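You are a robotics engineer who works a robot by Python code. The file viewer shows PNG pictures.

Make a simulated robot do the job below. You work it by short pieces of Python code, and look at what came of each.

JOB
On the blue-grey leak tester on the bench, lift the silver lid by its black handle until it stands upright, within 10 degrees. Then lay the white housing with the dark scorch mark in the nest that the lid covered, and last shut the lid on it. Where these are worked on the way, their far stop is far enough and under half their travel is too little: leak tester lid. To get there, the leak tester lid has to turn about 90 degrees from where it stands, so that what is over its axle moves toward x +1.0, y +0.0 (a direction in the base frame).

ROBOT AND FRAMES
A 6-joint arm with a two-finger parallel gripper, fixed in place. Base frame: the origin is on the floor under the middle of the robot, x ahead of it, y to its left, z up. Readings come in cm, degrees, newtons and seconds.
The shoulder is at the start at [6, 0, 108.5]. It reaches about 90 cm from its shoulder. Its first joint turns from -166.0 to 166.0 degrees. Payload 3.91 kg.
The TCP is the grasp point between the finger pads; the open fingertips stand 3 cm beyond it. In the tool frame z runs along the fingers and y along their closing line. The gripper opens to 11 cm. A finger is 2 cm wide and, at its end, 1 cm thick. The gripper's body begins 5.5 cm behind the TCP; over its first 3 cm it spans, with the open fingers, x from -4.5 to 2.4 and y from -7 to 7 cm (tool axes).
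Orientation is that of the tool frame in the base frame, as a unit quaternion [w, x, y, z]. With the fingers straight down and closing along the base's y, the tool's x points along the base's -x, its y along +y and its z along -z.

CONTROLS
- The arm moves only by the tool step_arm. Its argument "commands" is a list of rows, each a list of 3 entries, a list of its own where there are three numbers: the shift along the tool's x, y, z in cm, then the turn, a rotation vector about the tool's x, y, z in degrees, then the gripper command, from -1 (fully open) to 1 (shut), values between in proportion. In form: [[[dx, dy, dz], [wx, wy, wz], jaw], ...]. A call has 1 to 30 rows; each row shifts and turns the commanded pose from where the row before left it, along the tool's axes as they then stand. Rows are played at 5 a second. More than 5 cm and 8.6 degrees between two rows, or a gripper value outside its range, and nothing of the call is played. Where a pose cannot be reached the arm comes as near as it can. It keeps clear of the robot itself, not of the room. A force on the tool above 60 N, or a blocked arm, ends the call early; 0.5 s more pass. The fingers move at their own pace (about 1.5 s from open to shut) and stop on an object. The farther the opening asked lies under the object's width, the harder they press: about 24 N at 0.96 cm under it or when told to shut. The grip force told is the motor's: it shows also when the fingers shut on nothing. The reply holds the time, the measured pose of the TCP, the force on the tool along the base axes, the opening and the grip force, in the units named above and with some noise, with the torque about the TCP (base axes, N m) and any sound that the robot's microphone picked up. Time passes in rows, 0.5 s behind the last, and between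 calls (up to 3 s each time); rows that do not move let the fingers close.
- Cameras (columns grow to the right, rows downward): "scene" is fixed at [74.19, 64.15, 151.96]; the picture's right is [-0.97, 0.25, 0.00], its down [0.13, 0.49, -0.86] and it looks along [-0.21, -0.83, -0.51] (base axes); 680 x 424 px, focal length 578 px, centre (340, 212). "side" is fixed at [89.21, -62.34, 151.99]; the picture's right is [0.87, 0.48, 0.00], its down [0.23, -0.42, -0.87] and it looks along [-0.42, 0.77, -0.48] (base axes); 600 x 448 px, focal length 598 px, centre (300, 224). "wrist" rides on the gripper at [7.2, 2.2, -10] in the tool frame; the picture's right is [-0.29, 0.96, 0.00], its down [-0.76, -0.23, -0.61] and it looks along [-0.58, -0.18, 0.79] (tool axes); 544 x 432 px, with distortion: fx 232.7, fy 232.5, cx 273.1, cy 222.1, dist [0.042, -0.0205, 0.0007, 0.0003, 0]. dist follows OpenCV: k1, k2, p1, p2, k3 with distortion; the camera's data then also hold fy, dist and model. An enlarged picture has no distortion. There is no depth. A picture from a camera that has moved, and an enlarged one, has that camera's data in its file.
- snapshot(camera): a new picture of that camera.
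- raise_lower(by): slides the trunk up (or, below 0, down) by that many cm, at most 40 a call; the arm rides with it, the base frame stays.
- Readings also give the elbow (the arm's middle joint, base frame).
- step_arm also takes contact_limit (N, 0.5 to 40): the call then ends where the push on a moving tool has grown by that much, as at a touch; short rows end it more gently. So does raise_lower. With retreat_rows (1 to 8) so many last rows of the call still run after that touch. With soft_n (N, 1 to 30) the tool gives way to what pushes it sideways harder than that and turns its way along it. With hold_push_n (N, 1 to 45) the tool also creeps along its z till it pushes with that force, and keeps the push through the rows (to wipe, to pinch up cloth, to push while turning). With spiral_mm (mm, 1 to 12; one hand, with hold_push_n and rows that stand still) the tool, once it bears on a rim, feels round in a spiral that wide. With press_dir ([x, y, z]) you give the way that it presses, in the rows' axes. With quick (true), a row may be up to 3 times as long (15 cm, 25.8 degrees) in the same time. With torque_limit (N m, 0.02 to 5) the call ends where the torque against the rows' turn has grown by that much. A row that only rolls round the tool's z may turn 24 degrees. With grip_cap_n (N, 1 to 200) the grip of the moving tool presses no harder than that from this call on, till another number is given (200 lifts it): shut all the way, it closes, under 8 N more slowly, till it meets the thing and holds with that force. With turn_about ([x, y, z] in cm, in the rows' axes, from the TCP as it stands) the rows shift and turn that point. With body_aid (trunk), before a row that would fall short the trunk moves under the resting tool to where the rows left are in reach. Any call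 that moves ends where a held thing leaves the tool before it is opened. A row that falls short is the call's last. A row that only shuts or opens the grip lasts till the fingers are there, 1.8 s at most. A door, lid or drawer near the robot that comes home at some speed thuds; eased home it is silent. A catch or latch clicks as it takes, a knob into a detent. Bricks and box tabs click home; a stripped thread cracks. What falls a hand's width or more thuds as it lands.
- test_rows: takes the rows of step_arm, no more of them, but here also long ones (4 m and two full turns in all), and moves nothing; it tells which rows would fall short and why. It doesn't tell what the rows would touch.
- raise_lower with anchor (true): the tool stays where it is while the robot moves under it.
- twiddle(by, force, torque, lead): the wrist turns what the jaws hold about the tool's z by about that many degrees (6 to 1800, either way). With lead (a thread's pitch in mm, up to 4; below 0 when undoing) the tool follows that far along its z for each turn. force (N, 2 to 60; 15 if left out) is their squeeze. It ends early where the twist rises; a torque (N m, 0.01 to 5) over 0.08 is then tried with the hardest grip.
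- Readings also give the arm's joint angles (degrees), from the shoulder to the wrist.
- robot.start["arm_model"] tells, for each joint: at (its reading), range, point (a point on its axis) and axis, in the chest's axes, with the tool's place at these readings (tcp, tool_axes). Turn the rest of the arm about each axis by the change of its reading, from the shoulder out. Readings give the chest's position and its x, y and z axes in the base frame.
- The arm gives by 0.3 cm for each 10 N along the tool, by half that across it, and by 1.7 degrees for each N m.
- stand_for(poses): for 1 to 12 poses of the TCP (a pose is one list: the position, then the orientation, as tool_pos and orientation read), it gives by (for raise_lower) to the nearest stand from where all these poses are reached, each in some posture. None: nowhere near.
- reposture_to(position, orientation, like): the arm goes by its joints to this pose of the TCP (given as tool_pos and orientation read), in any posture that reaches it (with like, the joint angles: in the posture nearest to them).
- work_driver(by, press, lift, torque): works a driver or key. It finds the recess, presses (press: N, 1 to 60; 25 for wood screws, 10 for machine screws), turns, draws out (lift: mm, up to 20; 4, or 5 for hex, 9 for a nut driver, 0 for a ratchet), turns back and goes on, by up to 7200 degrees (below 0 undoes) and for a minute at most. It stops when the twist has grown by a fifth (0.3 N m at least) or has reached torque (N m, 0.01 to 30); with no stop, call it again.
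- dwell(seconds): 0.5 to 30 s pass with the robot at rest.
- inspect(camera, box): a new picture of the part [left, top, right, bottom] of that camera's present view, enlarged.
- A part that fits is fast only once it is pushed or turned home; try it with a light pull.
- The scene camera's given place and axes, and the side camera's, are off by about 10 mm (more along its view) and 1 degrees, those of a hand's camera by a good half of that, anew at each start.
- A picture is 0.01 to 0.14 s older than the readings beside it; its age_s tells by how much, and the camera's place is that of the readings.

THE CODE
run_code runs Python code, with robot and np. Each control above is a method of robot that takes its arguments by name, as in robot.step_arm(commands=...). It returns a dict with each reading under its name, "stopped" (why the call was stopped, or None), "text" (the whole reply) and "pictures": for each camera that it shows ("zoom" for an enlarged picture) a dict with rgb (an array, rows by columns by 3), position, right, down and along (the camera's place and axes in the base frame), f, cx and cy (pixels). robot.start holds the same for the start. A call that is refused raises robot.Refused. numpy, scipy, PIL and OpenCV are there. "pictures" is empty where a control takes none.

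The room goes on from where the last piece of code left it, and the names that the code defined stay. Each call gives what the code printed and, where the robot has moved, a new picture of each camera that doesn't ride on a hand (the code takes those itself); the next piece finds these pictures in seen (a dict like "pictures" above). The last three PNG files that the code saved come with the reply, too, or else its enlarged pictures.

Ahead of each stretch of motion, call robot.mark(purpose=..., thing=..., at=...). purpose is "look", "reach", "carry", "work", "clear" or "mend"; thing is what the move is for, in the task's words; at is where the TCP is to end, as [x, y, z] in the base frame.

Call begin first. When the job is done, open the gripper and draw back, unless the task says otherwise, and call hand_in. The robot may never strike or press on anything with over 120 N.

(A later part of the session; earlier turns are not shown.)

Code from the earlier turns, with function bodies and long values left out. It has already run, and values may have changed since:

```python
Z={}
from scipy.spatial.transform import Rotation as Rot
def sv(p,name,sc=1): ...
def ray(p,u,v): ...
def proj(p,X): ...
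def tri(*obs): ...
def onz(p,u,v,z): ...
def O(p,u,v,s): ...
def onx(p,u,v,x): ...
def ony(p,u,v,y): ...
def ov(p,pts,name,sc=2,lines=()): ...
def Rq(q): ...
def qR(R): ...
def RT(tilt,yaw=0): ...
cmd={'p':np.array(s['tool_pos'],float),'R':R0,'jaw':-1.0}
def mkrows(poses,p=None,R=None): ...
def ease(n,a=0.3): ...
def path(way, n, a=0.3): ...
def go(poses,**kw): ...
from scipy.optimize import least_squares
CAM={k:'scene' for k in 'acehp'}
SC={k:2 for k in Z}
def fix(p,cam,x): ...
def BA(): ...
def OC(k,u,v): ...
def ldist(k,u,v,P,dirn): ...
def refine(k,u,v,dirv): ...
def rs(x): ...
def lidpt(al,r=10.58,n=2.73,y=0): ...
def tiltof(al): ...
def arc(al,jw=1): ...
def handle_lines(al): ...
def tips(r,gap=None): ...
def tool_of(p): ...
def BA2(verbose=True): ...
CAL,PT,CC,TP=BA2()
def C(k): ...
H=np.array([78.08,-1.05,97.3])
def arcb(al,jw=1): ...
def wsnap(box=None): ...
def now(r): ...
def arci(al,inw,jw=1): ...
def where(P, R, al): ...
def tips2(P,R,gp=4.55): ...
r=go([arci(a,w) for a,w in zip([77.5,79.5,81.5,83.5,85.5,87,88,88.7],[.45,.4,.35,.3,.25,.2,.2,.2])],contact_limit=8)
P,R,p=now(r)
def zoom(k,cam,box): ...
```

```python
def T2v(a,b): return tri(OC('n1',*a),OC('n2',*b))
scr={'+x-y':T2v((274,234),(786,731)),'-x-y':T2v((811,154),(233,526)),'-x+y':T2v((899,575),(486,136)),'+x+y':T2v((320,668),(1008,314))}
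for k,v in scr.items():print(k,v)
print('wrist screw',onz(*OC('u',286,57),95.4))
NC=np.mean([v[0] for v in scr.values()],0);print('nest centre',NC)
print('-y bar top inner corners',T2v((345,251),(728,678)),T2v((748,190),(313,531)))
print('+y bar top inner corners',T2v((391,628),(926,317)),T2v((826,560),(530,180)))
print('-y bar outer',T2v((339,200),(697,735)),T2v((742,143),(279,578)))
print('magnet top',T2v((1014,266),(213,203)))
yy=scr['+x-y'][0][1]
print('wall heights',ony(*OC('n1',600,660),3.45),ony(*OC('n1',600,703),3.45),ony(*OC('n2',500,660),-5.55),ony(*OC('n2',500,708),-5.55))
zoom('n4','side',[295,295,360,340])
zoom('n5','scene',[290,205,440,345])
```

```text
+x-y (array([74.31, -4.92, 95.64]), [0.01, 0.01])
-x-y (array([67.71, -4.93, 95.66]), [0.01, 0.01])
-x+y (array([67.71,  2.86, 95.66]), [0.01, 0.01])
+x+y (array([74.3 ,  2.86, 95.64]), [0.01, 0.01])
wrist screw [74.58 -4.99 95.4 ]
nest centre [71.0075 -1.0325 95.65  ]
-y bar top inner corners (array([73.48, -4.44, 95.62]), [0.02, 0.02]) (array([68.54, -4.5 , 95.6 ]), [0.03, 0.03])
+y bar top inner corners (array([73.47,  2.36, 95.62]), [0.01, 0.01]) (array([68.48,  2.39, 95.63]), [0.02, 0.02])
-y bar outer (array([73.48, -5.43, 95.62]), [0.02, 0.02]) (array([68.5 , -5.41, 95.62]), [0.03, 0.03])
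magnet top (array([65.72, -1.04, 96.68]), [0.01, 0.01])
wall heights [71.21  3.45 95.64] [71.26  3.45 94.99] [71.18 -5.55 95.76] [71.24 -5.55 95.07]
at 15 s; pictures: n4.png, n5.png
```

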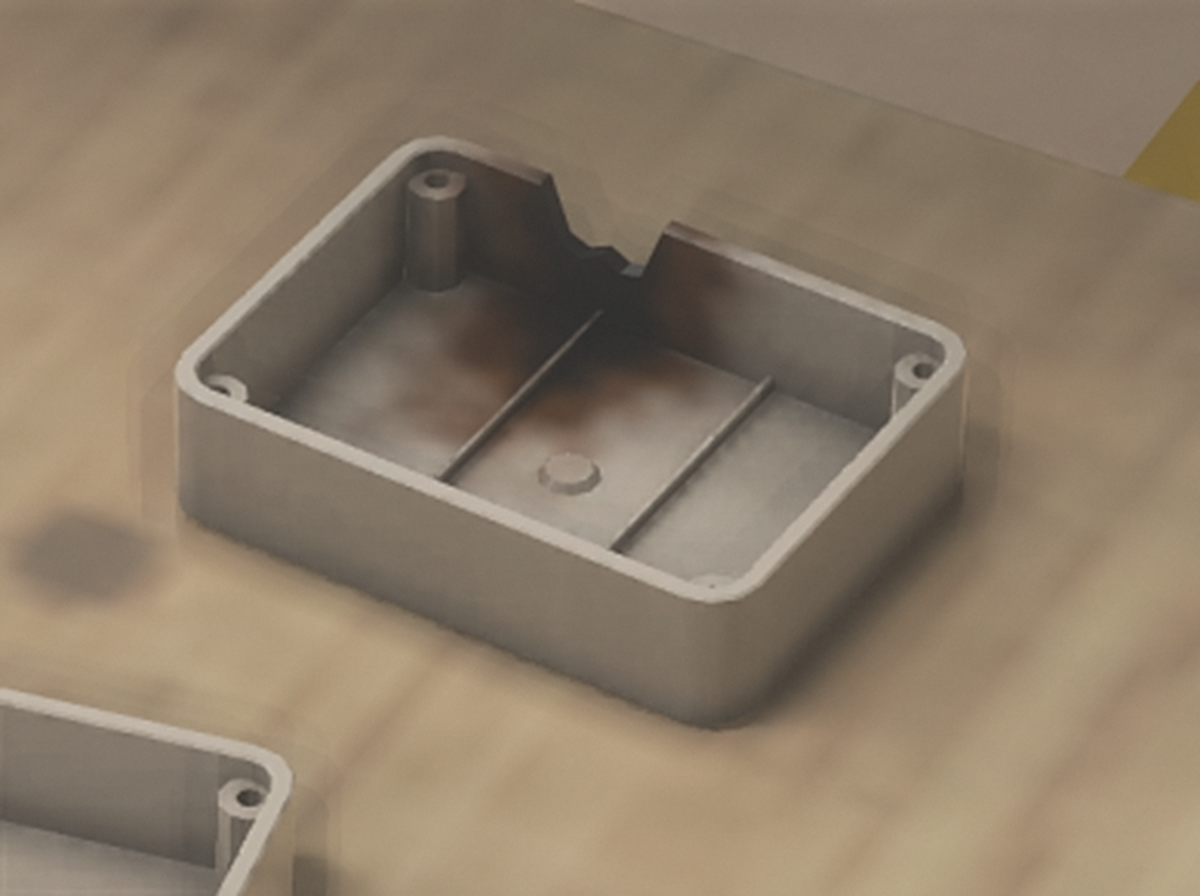

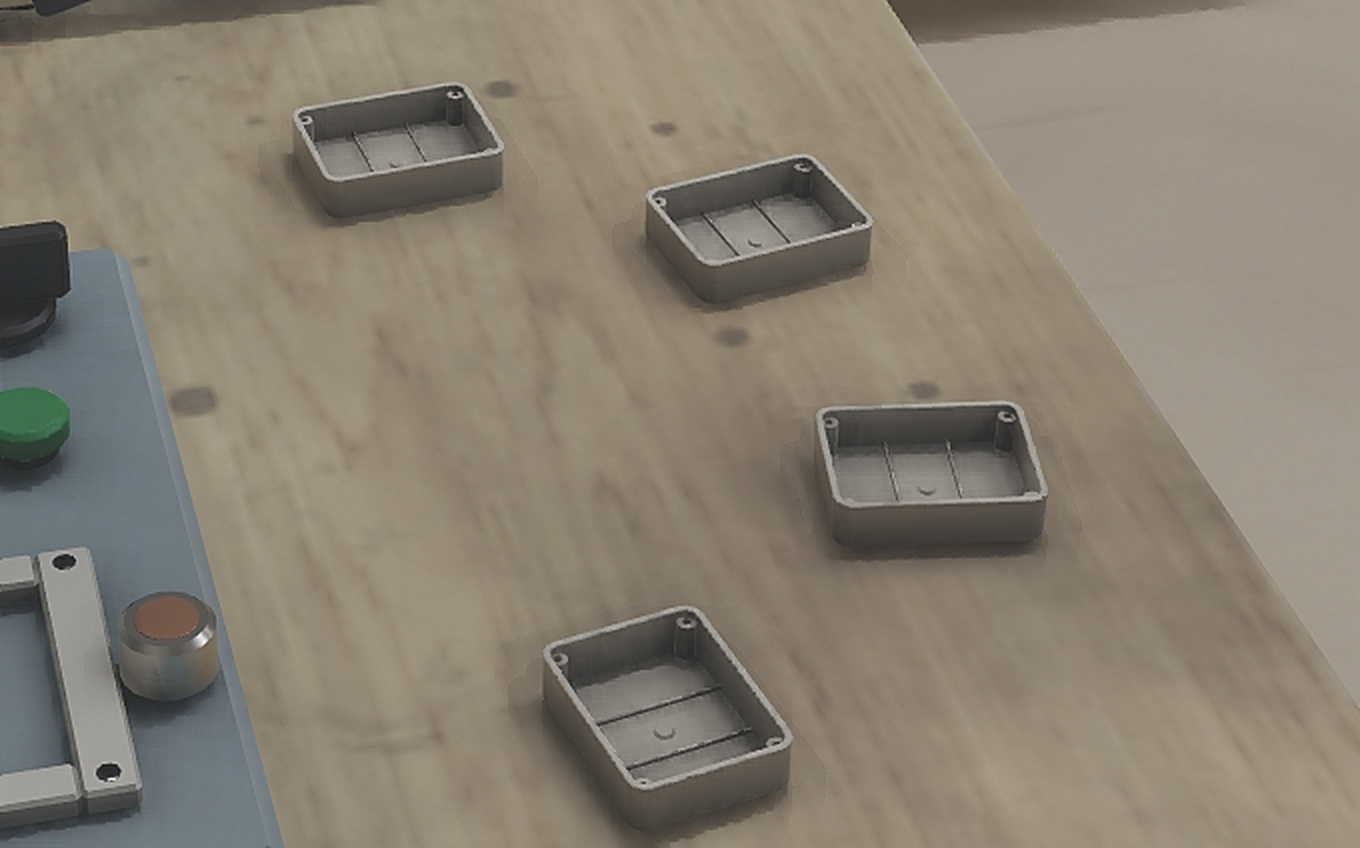

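```python
posts={'mm':tri(OC('n3',849,262),OC('n4',222,388)),'pm':tri(OC('n3',355,321),OC('n4',713,587)),'pp':tri(OC('n3',430,596),OC('n4',923,369)),'mp':tri(OC('n3',941,529),OC('n4',436,180))}
print(posts)
print('boss',tri(OC('n3',640,497),OC('n4',569,469)),'notch',tri(OC('n3',856,547),OC('n4',544,182)),tri(OC('n3',724,565),OC('n4',667,233)))
# outer top edges: (picture,u,v,side)
ed=[('n3',450,265,'-y'),('n3',750,229,'-y'),('n3',912,300,'-x'),('n3',962,440,'-x'),('n3',500,606,'+y'),('n3',620,590,'+y'),('n3',336,380,'+x'),('n3',372,520,'+x'),
('n4',300,447,'-y'),('n4',600,569,'-y'),('n4',240,298,'-x'),('n4',360,189,'-x'),('n4',760,257,'+y'),('n4',880,303,'+y'),('n4',800,529,'+x'),('n4',920,409,'+x')]
ed=[refine(k,u,v,(0,1) if sd[1]=='y' else (1,0))+(sd,) for k,u,v,sd in ed]
def hres(x,ed=ed):
    cx,cy,yaw,L,W,zt=x;a=np.radians(yaw);ex=np.array([np.cos(a),np.sin(a),0]);ey=np.array([-np.sin(a),np.cos(a),0]);out=[]
    for k,u,v,sd in ed:
        o,d=ray(*OC(k,u,v));X=o+d*(zt-o[2])/d[2]-[cx,cy,zt];sg=1 if sd[0]=='+' else -1
        out.append(sg*X@ex-L/2 if sd[1]=='x' else sg*X@ey-W/2)
    return out
o=least_squares(hres,[54.2,7.9,-4,6,4.7,91.5]);print(o.x.round(2),o.fun.round(2));HS=o.x
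def hbox(c,yaw,z,L=HS[3],W=HS[4]):
    R=Rot.from_euler('z',yaw,degrees=True);return [np.array([c[0],c[1],z])+R.apply([a*L/2,b*W/2,0]) for a,b in((1,1),(1,-1),(-1,-1),(-1,1),(1,1))]
for k in('n3','n4'): ov(C(k),[],k+'.png',2,[hbox(HS[:2],HS[2],HS[5]),hbox(HS[:2],HS[2],89.95)])
```

```text
{'mm': (array([51.52,  6.29, 91.26]), [0.0, 0.0]), 'pm': (array([56.64,  5.92, 91.26]), [0.02, 0.02]), 'pp': (array([56.88,  9.63, 91.24]), [0.0, 0.0]), 'mp': (array([51.75,  9.97, 91.26]), [0.0, 0.0])}
boss (array([54.19,  7.95, 90.23]), [0.0, 0.0]) notch (array([52.73, 10.19, 91.46]), [0.02, 0.02]) (array([54.05, 10.09, 91.43]), [0.02, 0.02])
[54.17  7.98 -3.64  5.99  4.51 91.41] [-0.05 -0.04 -0.01 -0.01 -0.02 -0.05  0.    0.02  0.04  0.05  0.01  0.
  0.04  0.04 -0.   -0.02]
at 15 s; pictures: n3.png, n4.png
```

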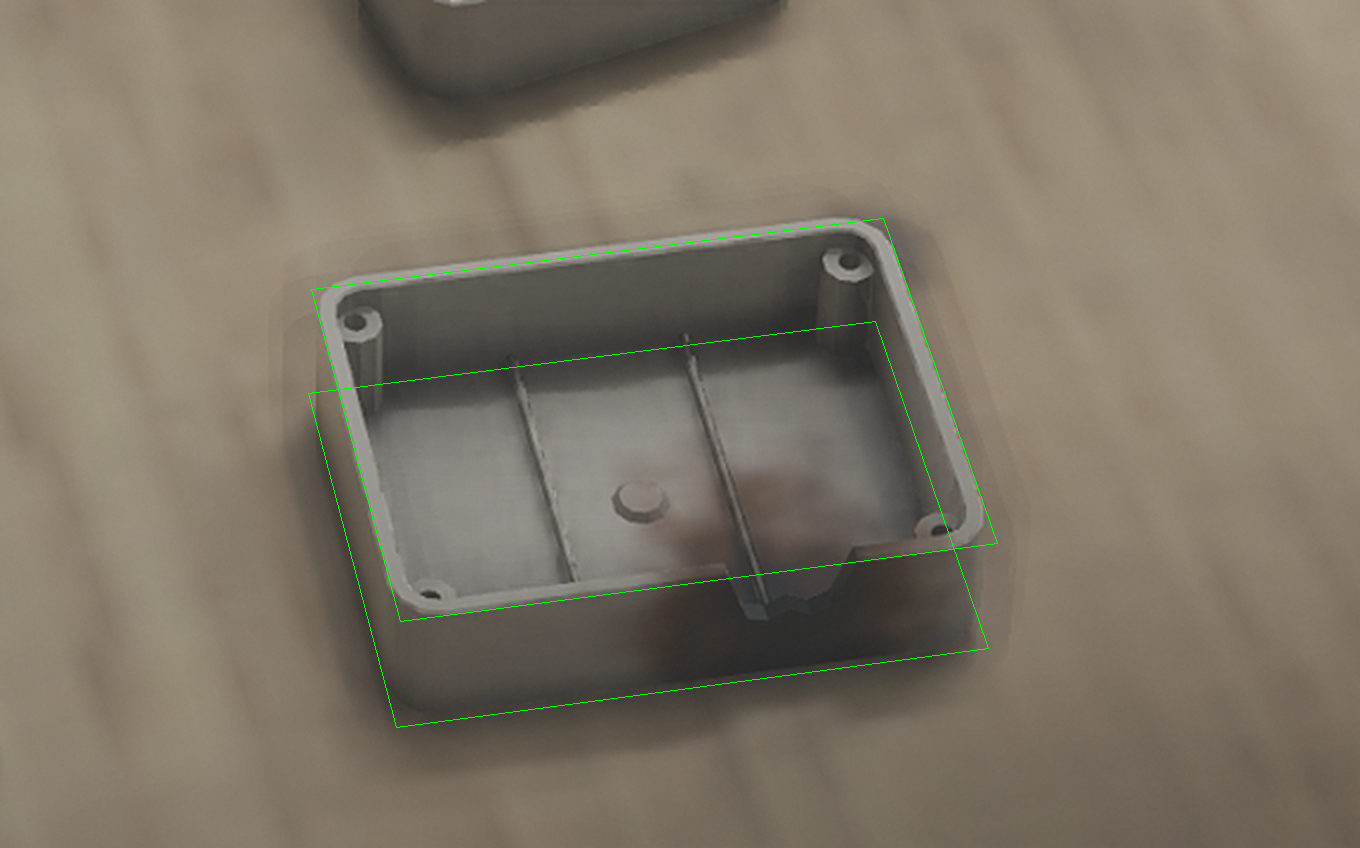

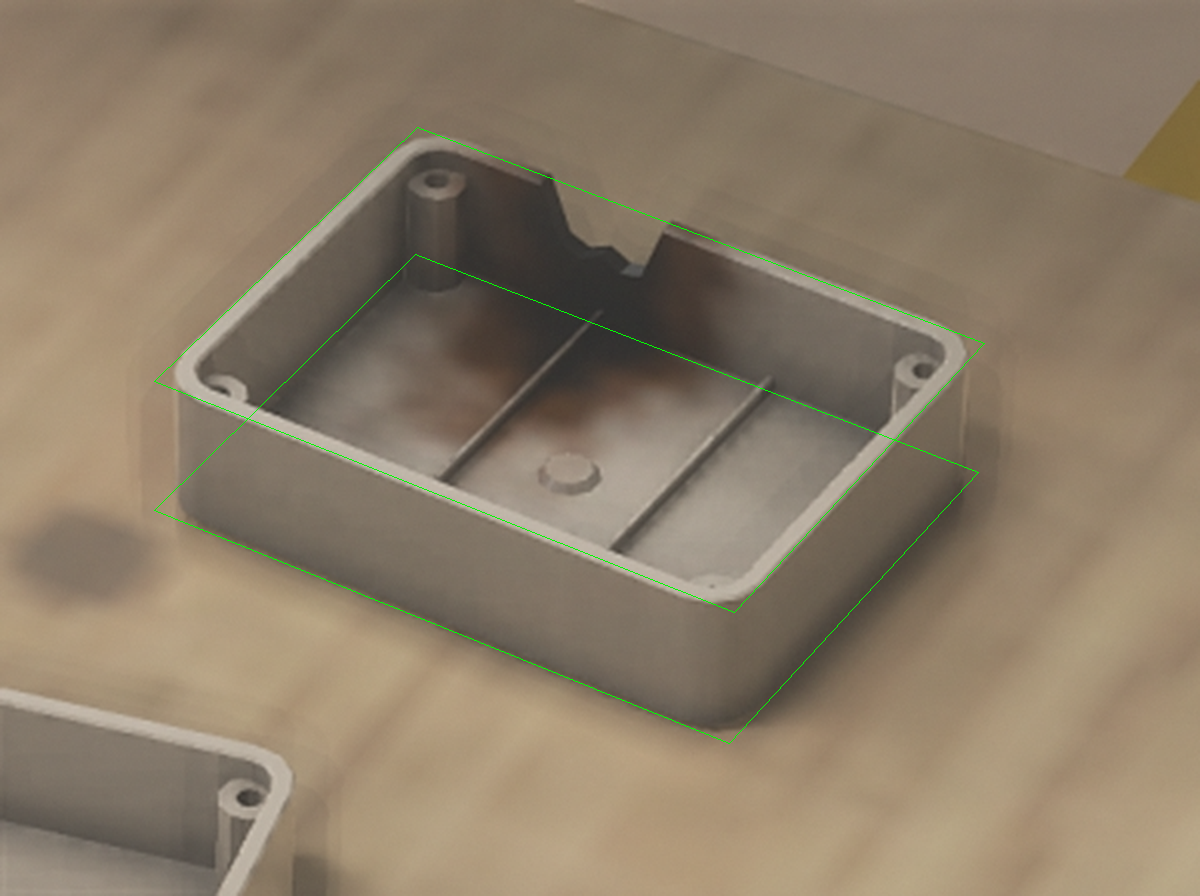

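```python
HC=np.array([54.19,7.95]);HY=-3.9
Rp=RT(0,HY+90)
def jawfor(w): return 1-2*w/11
p0=cmd['p'].copy();Rc=cmd['R']
rel=[(p0+[0,0,.15],Rc,1),(p0+[0,0,.15],Rc,-1)]
save=dict(cmd);cmd.update(p=p0+[0,0,.15],jaw=-1)
back=cmd['p']-Rc.apply([0,0,6])
ps=path([(back,Rc,-1),((65,3,112),RT(16,36),-.8),((55,7.7,102.5),RT(1.5,HY+87),jawfor(8)),((*HC,97),Rp,jawfor(8))],26,a=0.25)
cmd.update(save)
rows=mkrows(rel+ps)
print(np.array([[*p[0],np.linalg.norm(q[0]),np.linalg.norm(q[1])] for p,q in zip(rel+ps,rows)]).round(1))
rest=[((*HC,93.8),Rp,0),((*HC,100),Rp,0),((64,2,102),RT(0,30),0),((71,-1.03,101.5),RT(0,0),0),((71,-1.03,98.8),RT(0,0),0)]
print(robot.test_rows(commands=mkrows((rel+ps)[::2]+rest))['text'])
```

```text
[[ 7.960e+01 -1.000e+00  1.106e+02  2.000e-01  0.000e+00]
 [ 7.960e+01 -1.000e+00  1.106e+02  0.000e+00  0.000e+00]
 [ 7.940e+01 -1.000e+00  1.111e+02  6.000e-01  0.000e+00]
 [ 7.900e+01 -1.000e+00  1.122e+02  1.100e+00  0.000e+00]
 [ 7.840e+01 -1.000e+00  1.136e+02  1.500e+00  0.000e+00]
 [ 7.760e+01 -1.000e+00  1.151e+02  1.700e+00  0.000e+00]
 [ 7.650e+01 -1.000e+00  1.158e+02  1.300e+00  0.000e+00]
 [ 7.510e+01 -9.000e-01  1.157e+02  1.400e+00  1.500e+00]
 [ 7.350e+01 -5.000e-01  1.153e+02  1.700e+00  3.900e+00]
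 [ 7.170e+01  1.000e-01  1.148e+02  1.900e+00  5.700e+00]
 [ 7.000e+01  8.000e-01  1.142e+02  2.000e+00  6.800e+00]
 [ 6.820e+01  1.600e+00  1.135e+02  2.000e+00  7.200e+00]
 [ 6.660e+01  2.300e+00  1.128e+02  1.900e+00  6.900e+00]
 [ 6.510e+01  2.900e+00  1.121e+02  1.700e+00  6.100e+00]
 [ 6.380e+01  3.500e+00  1.114e+02  1.600e+00  5.600e+00]
 [ 6.250e+01  4.100e+00  1.106e+02  1.700e+00  6.100e+00]
 [ 6.110e+01  4.800e+00  1.098e+02  1.700e+00  6.400e+00]
 [ 5.990e+01  5.400e+00  1.089e+02  1.700e+00  6.500e+00]
 [ 5.860e+01  6.000e+00  1.079e+02  1.700e+00  6.300e+00]
 [ 5.750e+01  6.500e+00  1.068e+02  1.600e+00  5.900e+00]
 [ 5.660e+01  7.000e+00  1.056e+02  1.600e+00  5.200e+00]
 [ 5.570e+01  7.400e+00  1.043e+02  1.600e+00  4.200e+00]
 [ 5.510e+01  7.700e+00  1.029e+02  1.600e+00  3.000e+00]
 [ 5.470e+01  7.800e+00  1.014e+02  1.500e+00  1.600e+00]
 [ 5.450e+01  7.900e+00  9.980e+01  1.600e+00  1.100e+00]
 [ 5.430e+01  7.900e+00  9.850e+01  1.400e+00  7.000e-01]
 [ 5.420e+01  7.900e+00  9.750e+01  1.000e+00  4.000e-01]
 [ 5.420e+01  8.000e+00  9.700e+01  5.000e-01  2.000e-01]]
every row is in reach
at 15 s; pictures: scene, side
```

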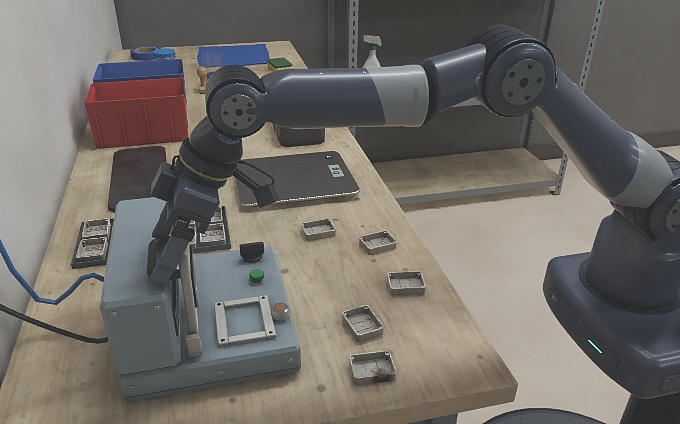

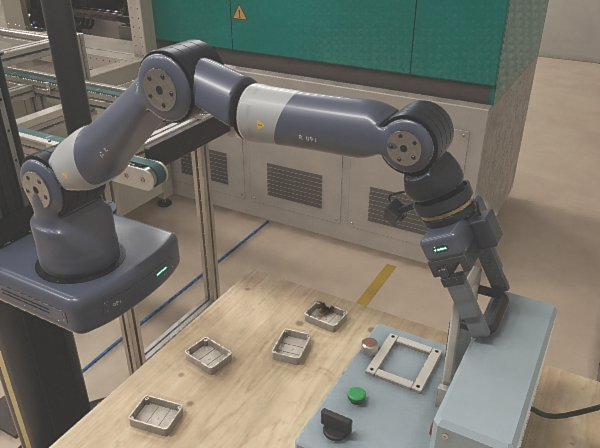

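```python
robot.mark(purpose='clear',thing='black handle of the leak tester lid',at=[float(x) for x in back])
p1=p0+[0,0,.15]
r=go(rel+[(p1+(back-p1)*t,Rc,-1) for t in(.12,.35,.62,.86,1)])
P,R,p=now(r)
zoom('w','scene',[135,215,245,325]);ov(C('w'),tips2(P,R,5.55),'w.png',2,handle_lines(89))
zoom('v','side',[420,245,530,355]);ov(C('v'),tips2(P,R,5.55),'v.png',2,handle_lines(89))
```

```text
clock: 17.8
tool_pos: [76.54, -0.94, 115.72]
orientation: [0.258, 0.0, 0.966, 0.002]
wrist_force: [-0.2, 0.2, 0.3]
torque: [-0.01, 0.0, -0.02]
opening: 10.99
grip_force: 0.1
joint angles: [1.1, 51.1, 0.0, 34.0, 0.8, 65.0, -1.3]
elbow: [32.48, -0.36, 133.64]
joints allow a turn about the tool's z of: [170.0, -170.0]
trunk travel left (down, up): [-52.5, 6.5]
chest position: [0.11, 0.0, 108.53]
chest axes: [[1.0, 0.0, -0.0012], [0.0, 1.0, -0.0004], [0.0012, 0.0004, 1.0]]
err [-0.07  0.1  -0.06] [0.22 0.18 0.06]
tcp cam [ 76.49  -1.11 115.61] read [76.54, -0.94, 115.72] cmd [ 76.61  -1.04 115.78] bias [-0.1   0.01 -0.11]
at 18 s; pictures: scene, side, w.png, v.png
```

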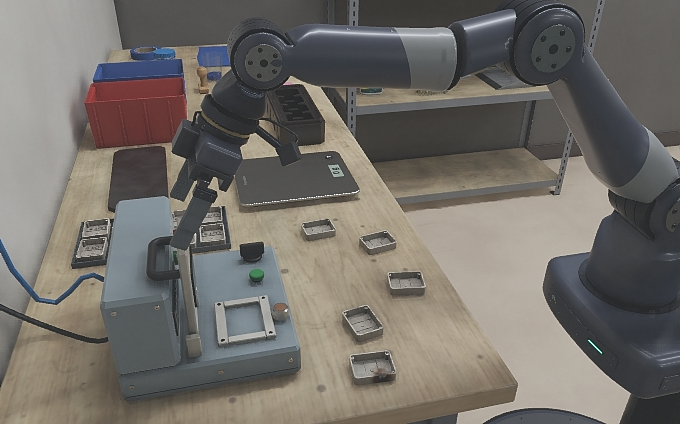

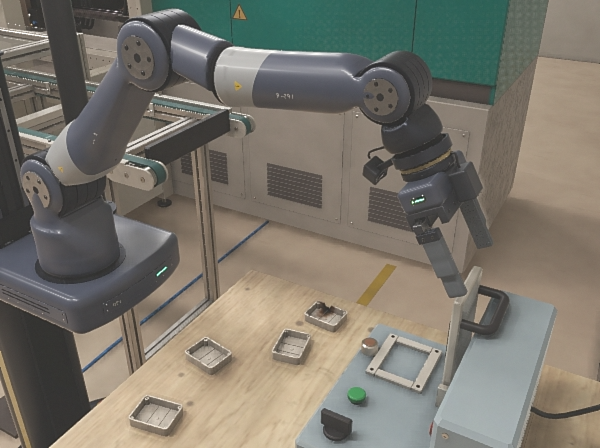

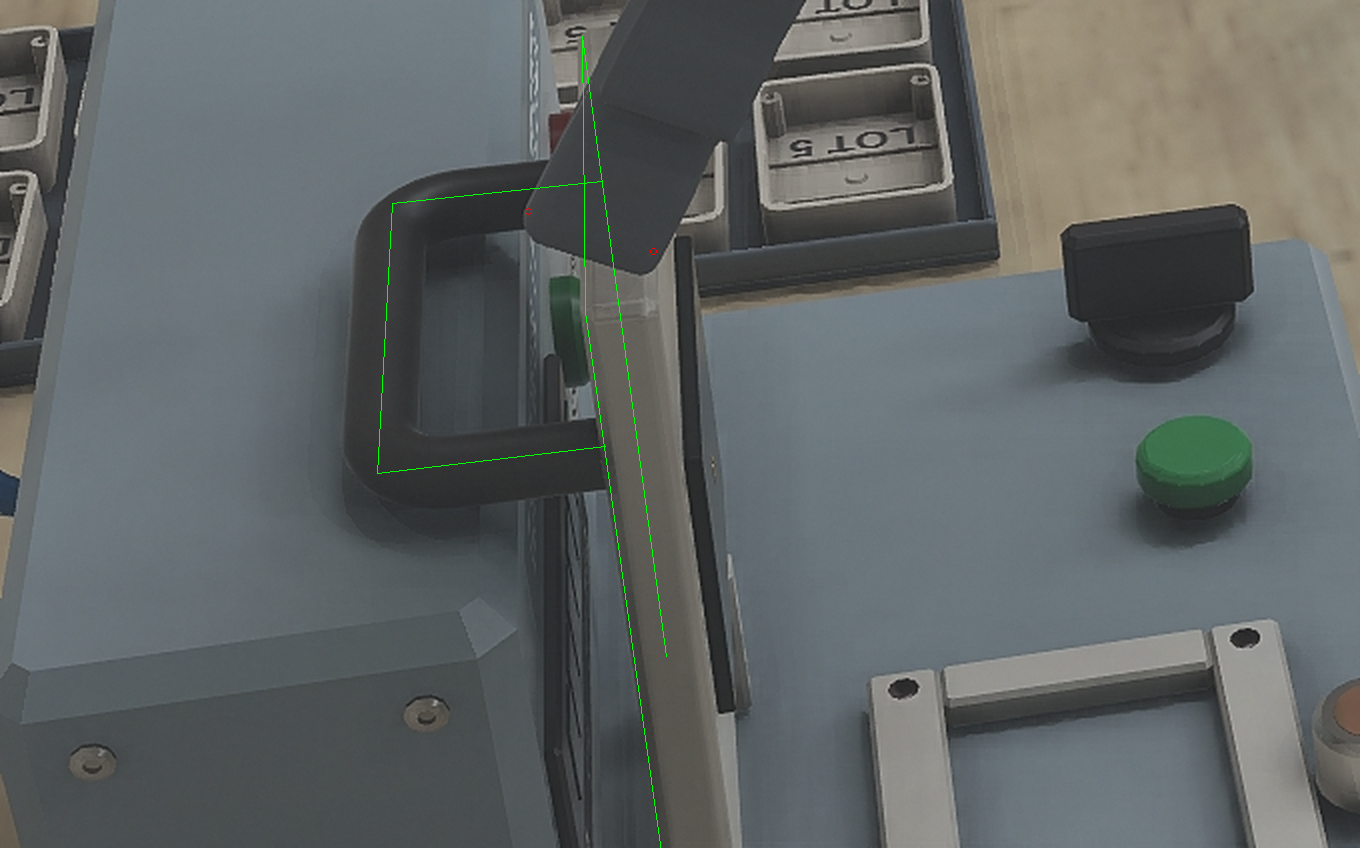

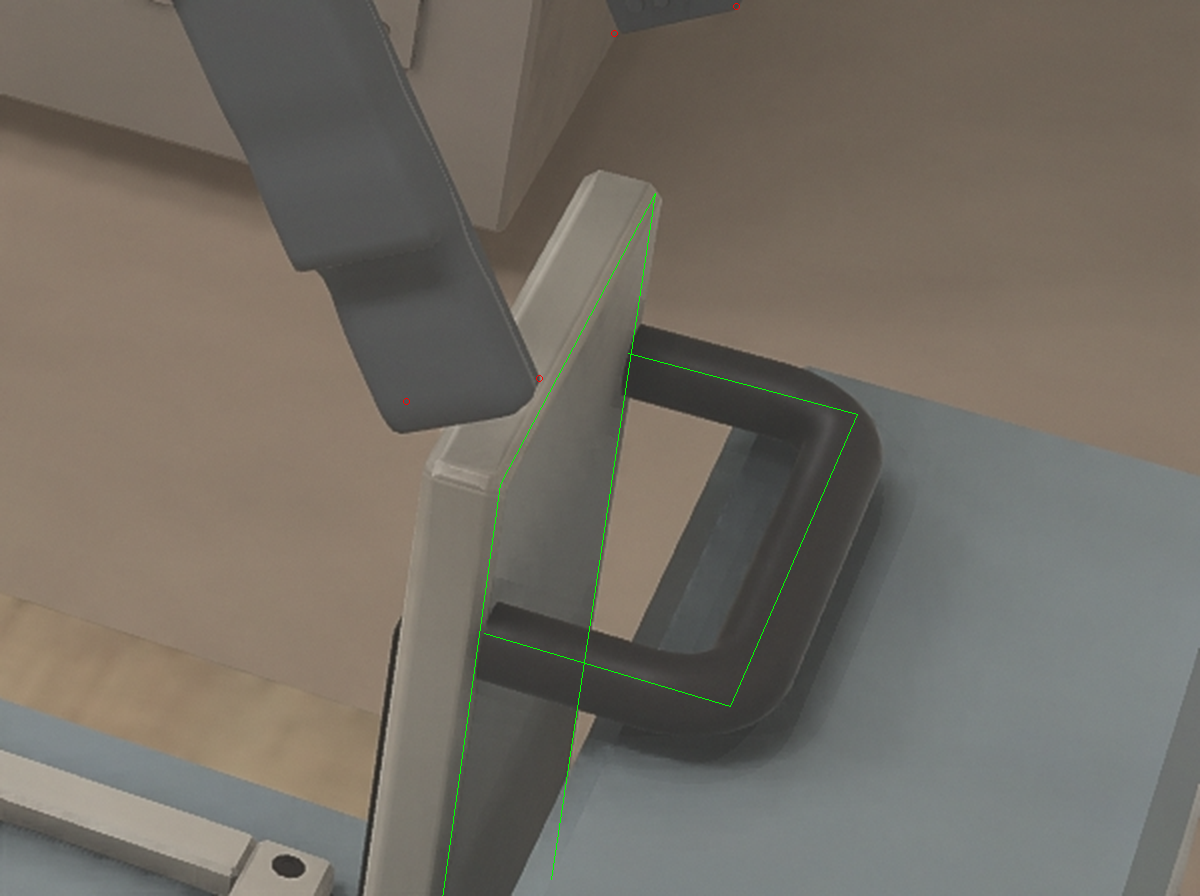

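```python
ps=path([((65,3,112),RT(16,36),-.8),((55,7.7,102.5),RT(1.5,HY+87),jawfor(8)),((*HC,96.6),Rp,jawfor(8))],22,a=0.22)
print(np.array([[np.linalg.norm(q[0]),np.linalg.norm(q[1])] for q in mkrows(ps)]).max(0))
robot.mark(purpose='reach',thing='white housing with the dark scorch mark',at=[54.19,7.95,93.8])
r=go(ps)
P,R,p=now(r)
zoom('n3','scene',[325,315,425,395]);ov(C('n3'),tips2(P,R,r['opening']/2+.05),'n3.png',2,[hbox(HC,HY,91.46)])
zoom('n4','side',[285,270,365,340]);ov(C('n4'),tips2(P,R,r['opening']/2+.05),'n4.png',2,[hbox(HC,HY,91.46)])
zoom('n6','wrist',[170,110,390,290]);ov(C('n6'),tips2(P,R,r['opening']/2+.05),'n6.png',2,[hbox(HC,HY,91.46)])
```

```text
[1.94098742 6.67611851]
clock: 22.6
tool_pos: [54.01, 7.97, 96.39]
orientation: [-0.001, -0.683, 0.73, 0.002]
wrist_force: [0.3, 0.5, -0.2]
torque: [0.0, 0.04, -0.01]
opening: 7.96
grip_force: 0.0
joint angles: [-9.1, 41.7, 0.0, 81.1, 0.3, 57.4, -77.2]
elbow: [27.7, 3.66, 137.9]
joints allow a turn about the tool's z of: [250.0, -90.0]
trunk travel left (down, up): [-52.5, 6.5]
chest position: [0.08, 0.03, 108.53]
chest axes: [[1.0, 0.0, -0.0009], [0.0, 1.0, -0.0006], [0.0009, 0.0006, 1.0]]
err [-0.18  0.02 -0.21] [0.09 0.24 0.09]
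tcp cam [54.06  7.79 96.31] read [54.01, 7.97, 96.39] cmd [54.19  7.95 96.6 ] bias [-0.16 -0.07 -0.25]
at 23 s; pictures: scene, side, n3.png, n4.png, n6.png
```

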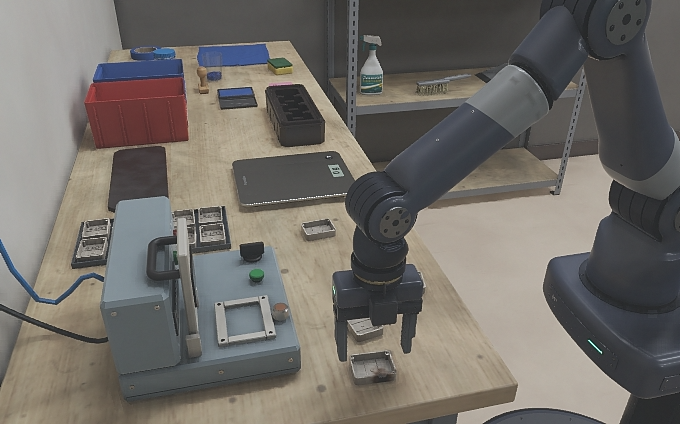

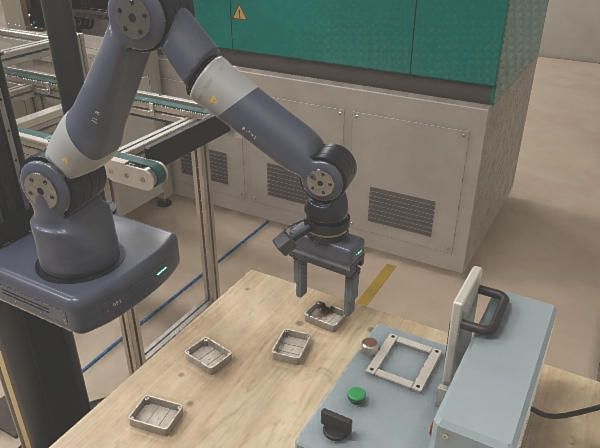

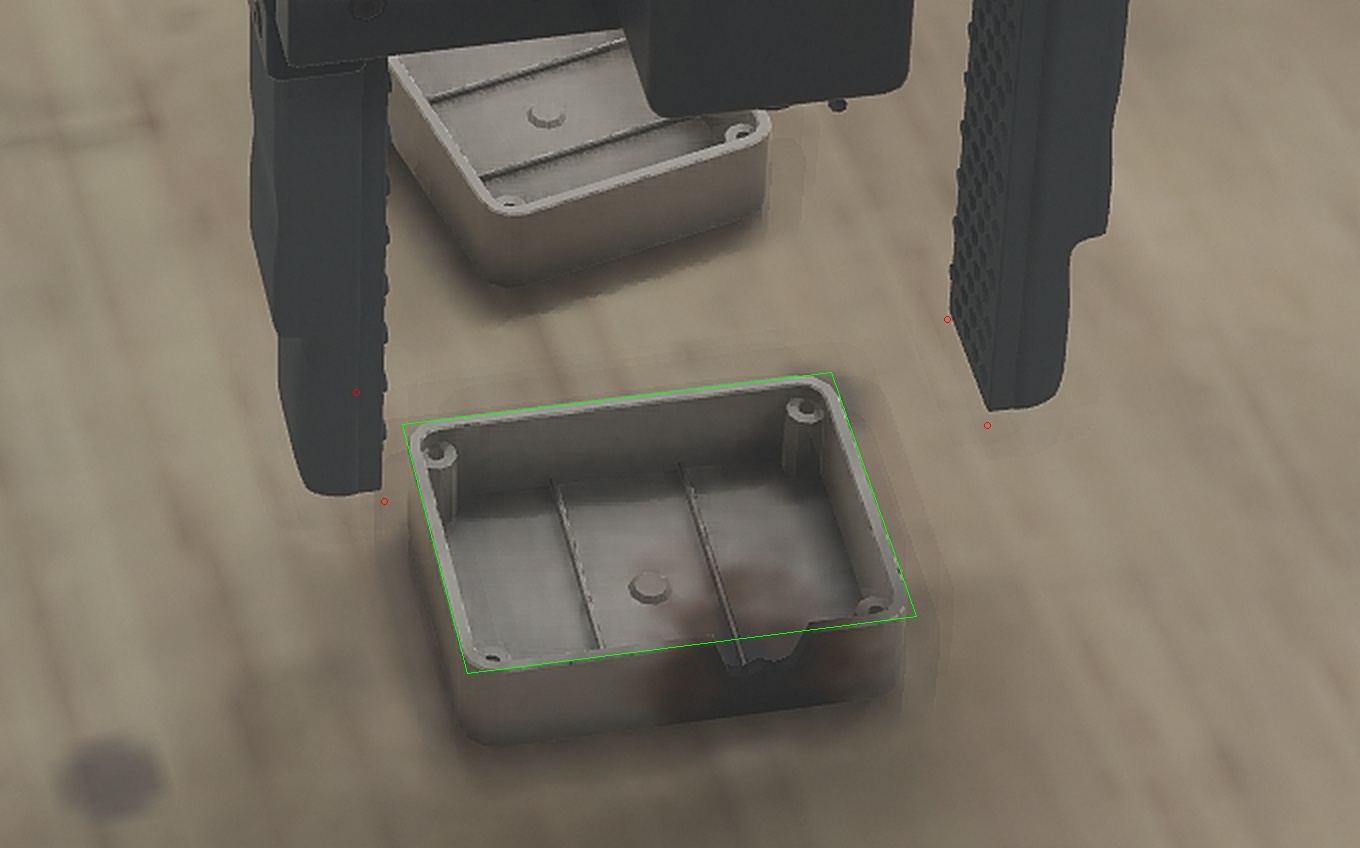

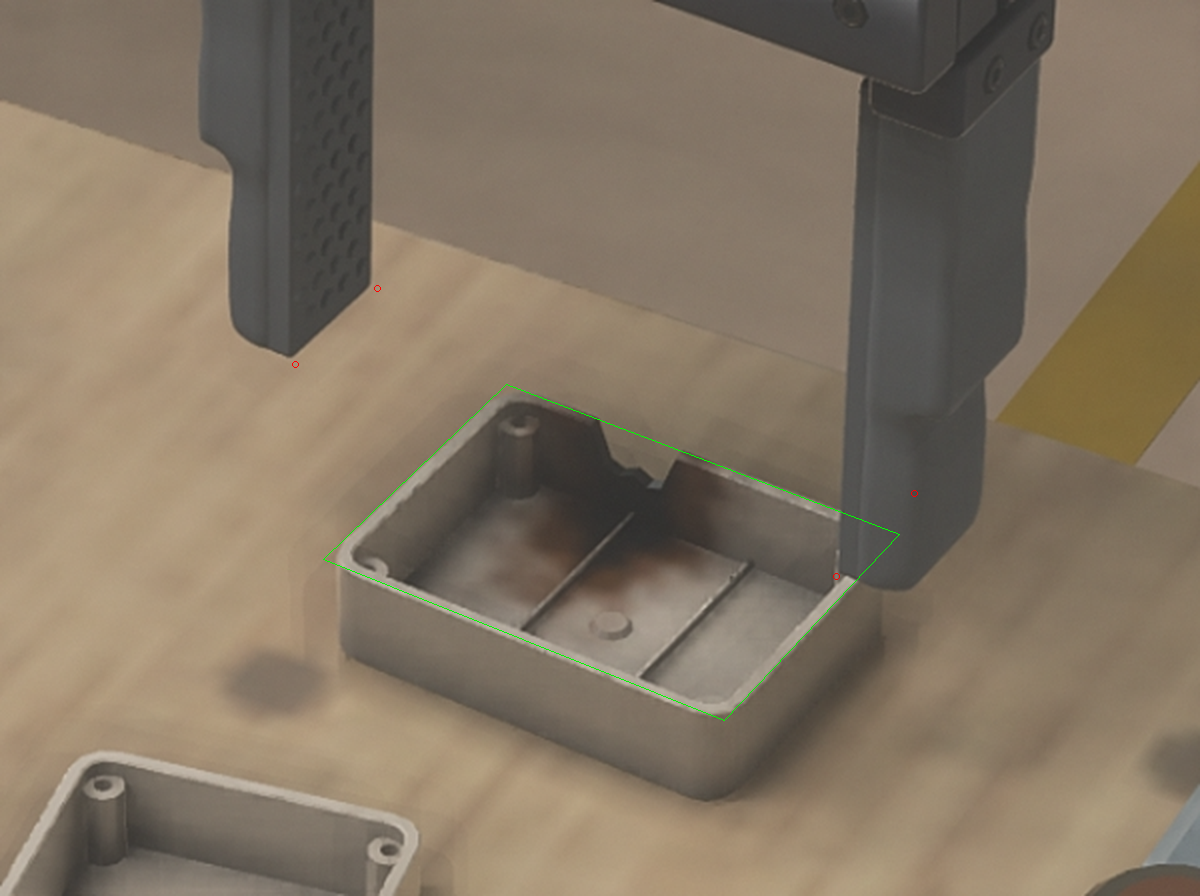

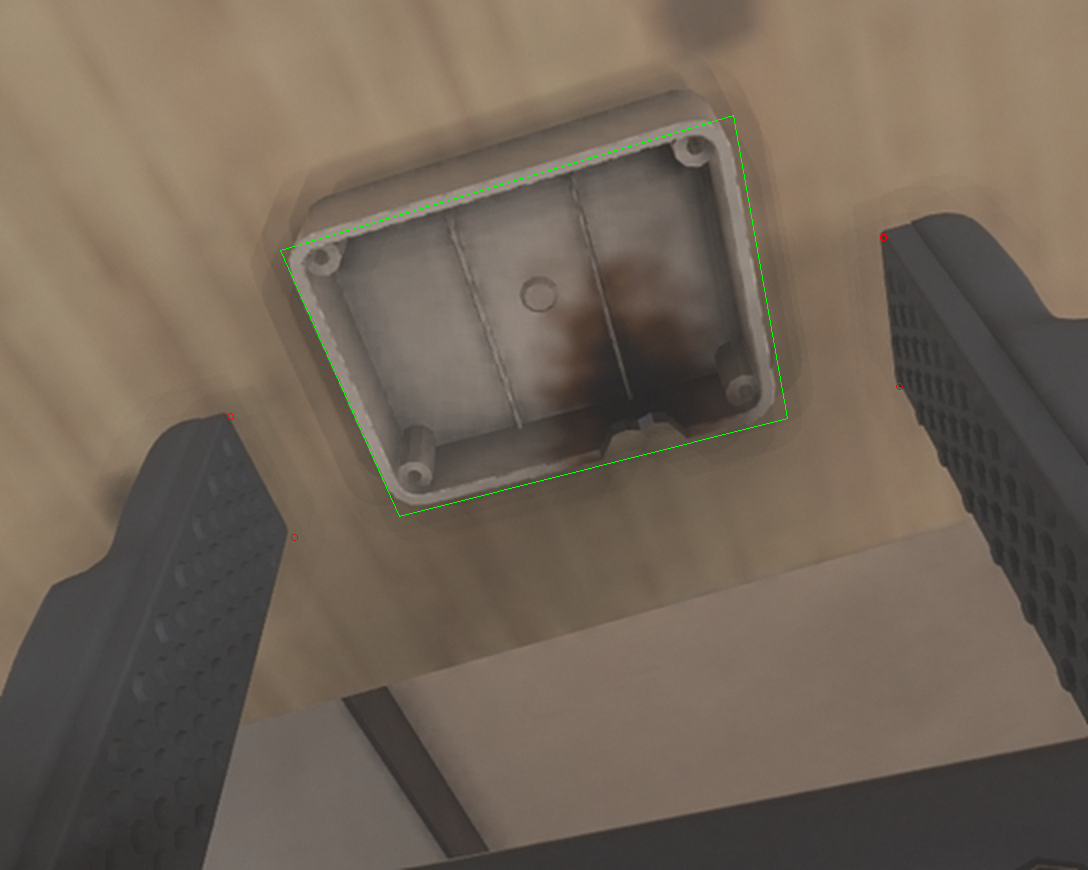

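```python
pg=np.array([54.19+.16,7.95+.1,93.9]);p0=cmd['p'].copy()
r=go([(p0+(pg-p0)*t,Rp,jawfor(w)) for t,w in zip((.2,.5,.8,.95,1),(8,7.8,7.5,7.3,7.2))]+[(pg,Rp,1)],grip_cap_n=10)
P,R,p=now(r)
zoom('n3','scene',[325,325,425,400]);ov(C('n3'),tips2(P,R,r['opening']/2+.05),'n3.png',2,[hbox(HC,HY,91.46)])
zoom('n4','side',[285,275,365,340]);ov(C('n4'),tips2(P,R,r['opening']/2+.05),'n4.png',2,[hbox(HC,HY,91.46)])
zoom('n6','wrist',[170,110,390,290]);ov(C('n6'),tips2(P,R,r['opening']/2+.05),'n6.png',2,[hbox(HC,HY,91.46)])
```

```text
clock: 24.8
tool_pos: [54.38, 7.82, 93.92]
orientation: [-0.003, -0.682, 0.731, 0.0]
wrist_force: [0.0, -0.1, 0.9]
torque: [0.02, 0.0, 0.01]
opening: 5.94
grip_force: 9.2
joint angles: [-9.3, 44.6, 0.0, 81.2, -0.1, 54.4, -76.8]
elbow: [29.25, 3.74, 136.53]
joints allow a turn about the tool's z of: [250.0, -90.0]
trunk travel left (down, up): [-52.5, 6.5]
chest position: [0.07, 0.02, 108.54]
chest axes: [[1.0, 0.0, -0.0009], [0.0, 1.0, -0.0006], [0.0009, 0.0006, 1.0]]
err [ 0.03 -0.23  0.02] [-0.23  0.25 -0.07]
tcp cam [54.43  7.92 93.84] read [54.38, 7.82, 93.92] cmd [54.35  8.05 93.9 ] bias [ 0.06 -0.18 -0.02]
at 25 s; pictures: scene, side, n3.png, n4.png, n6.png
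```

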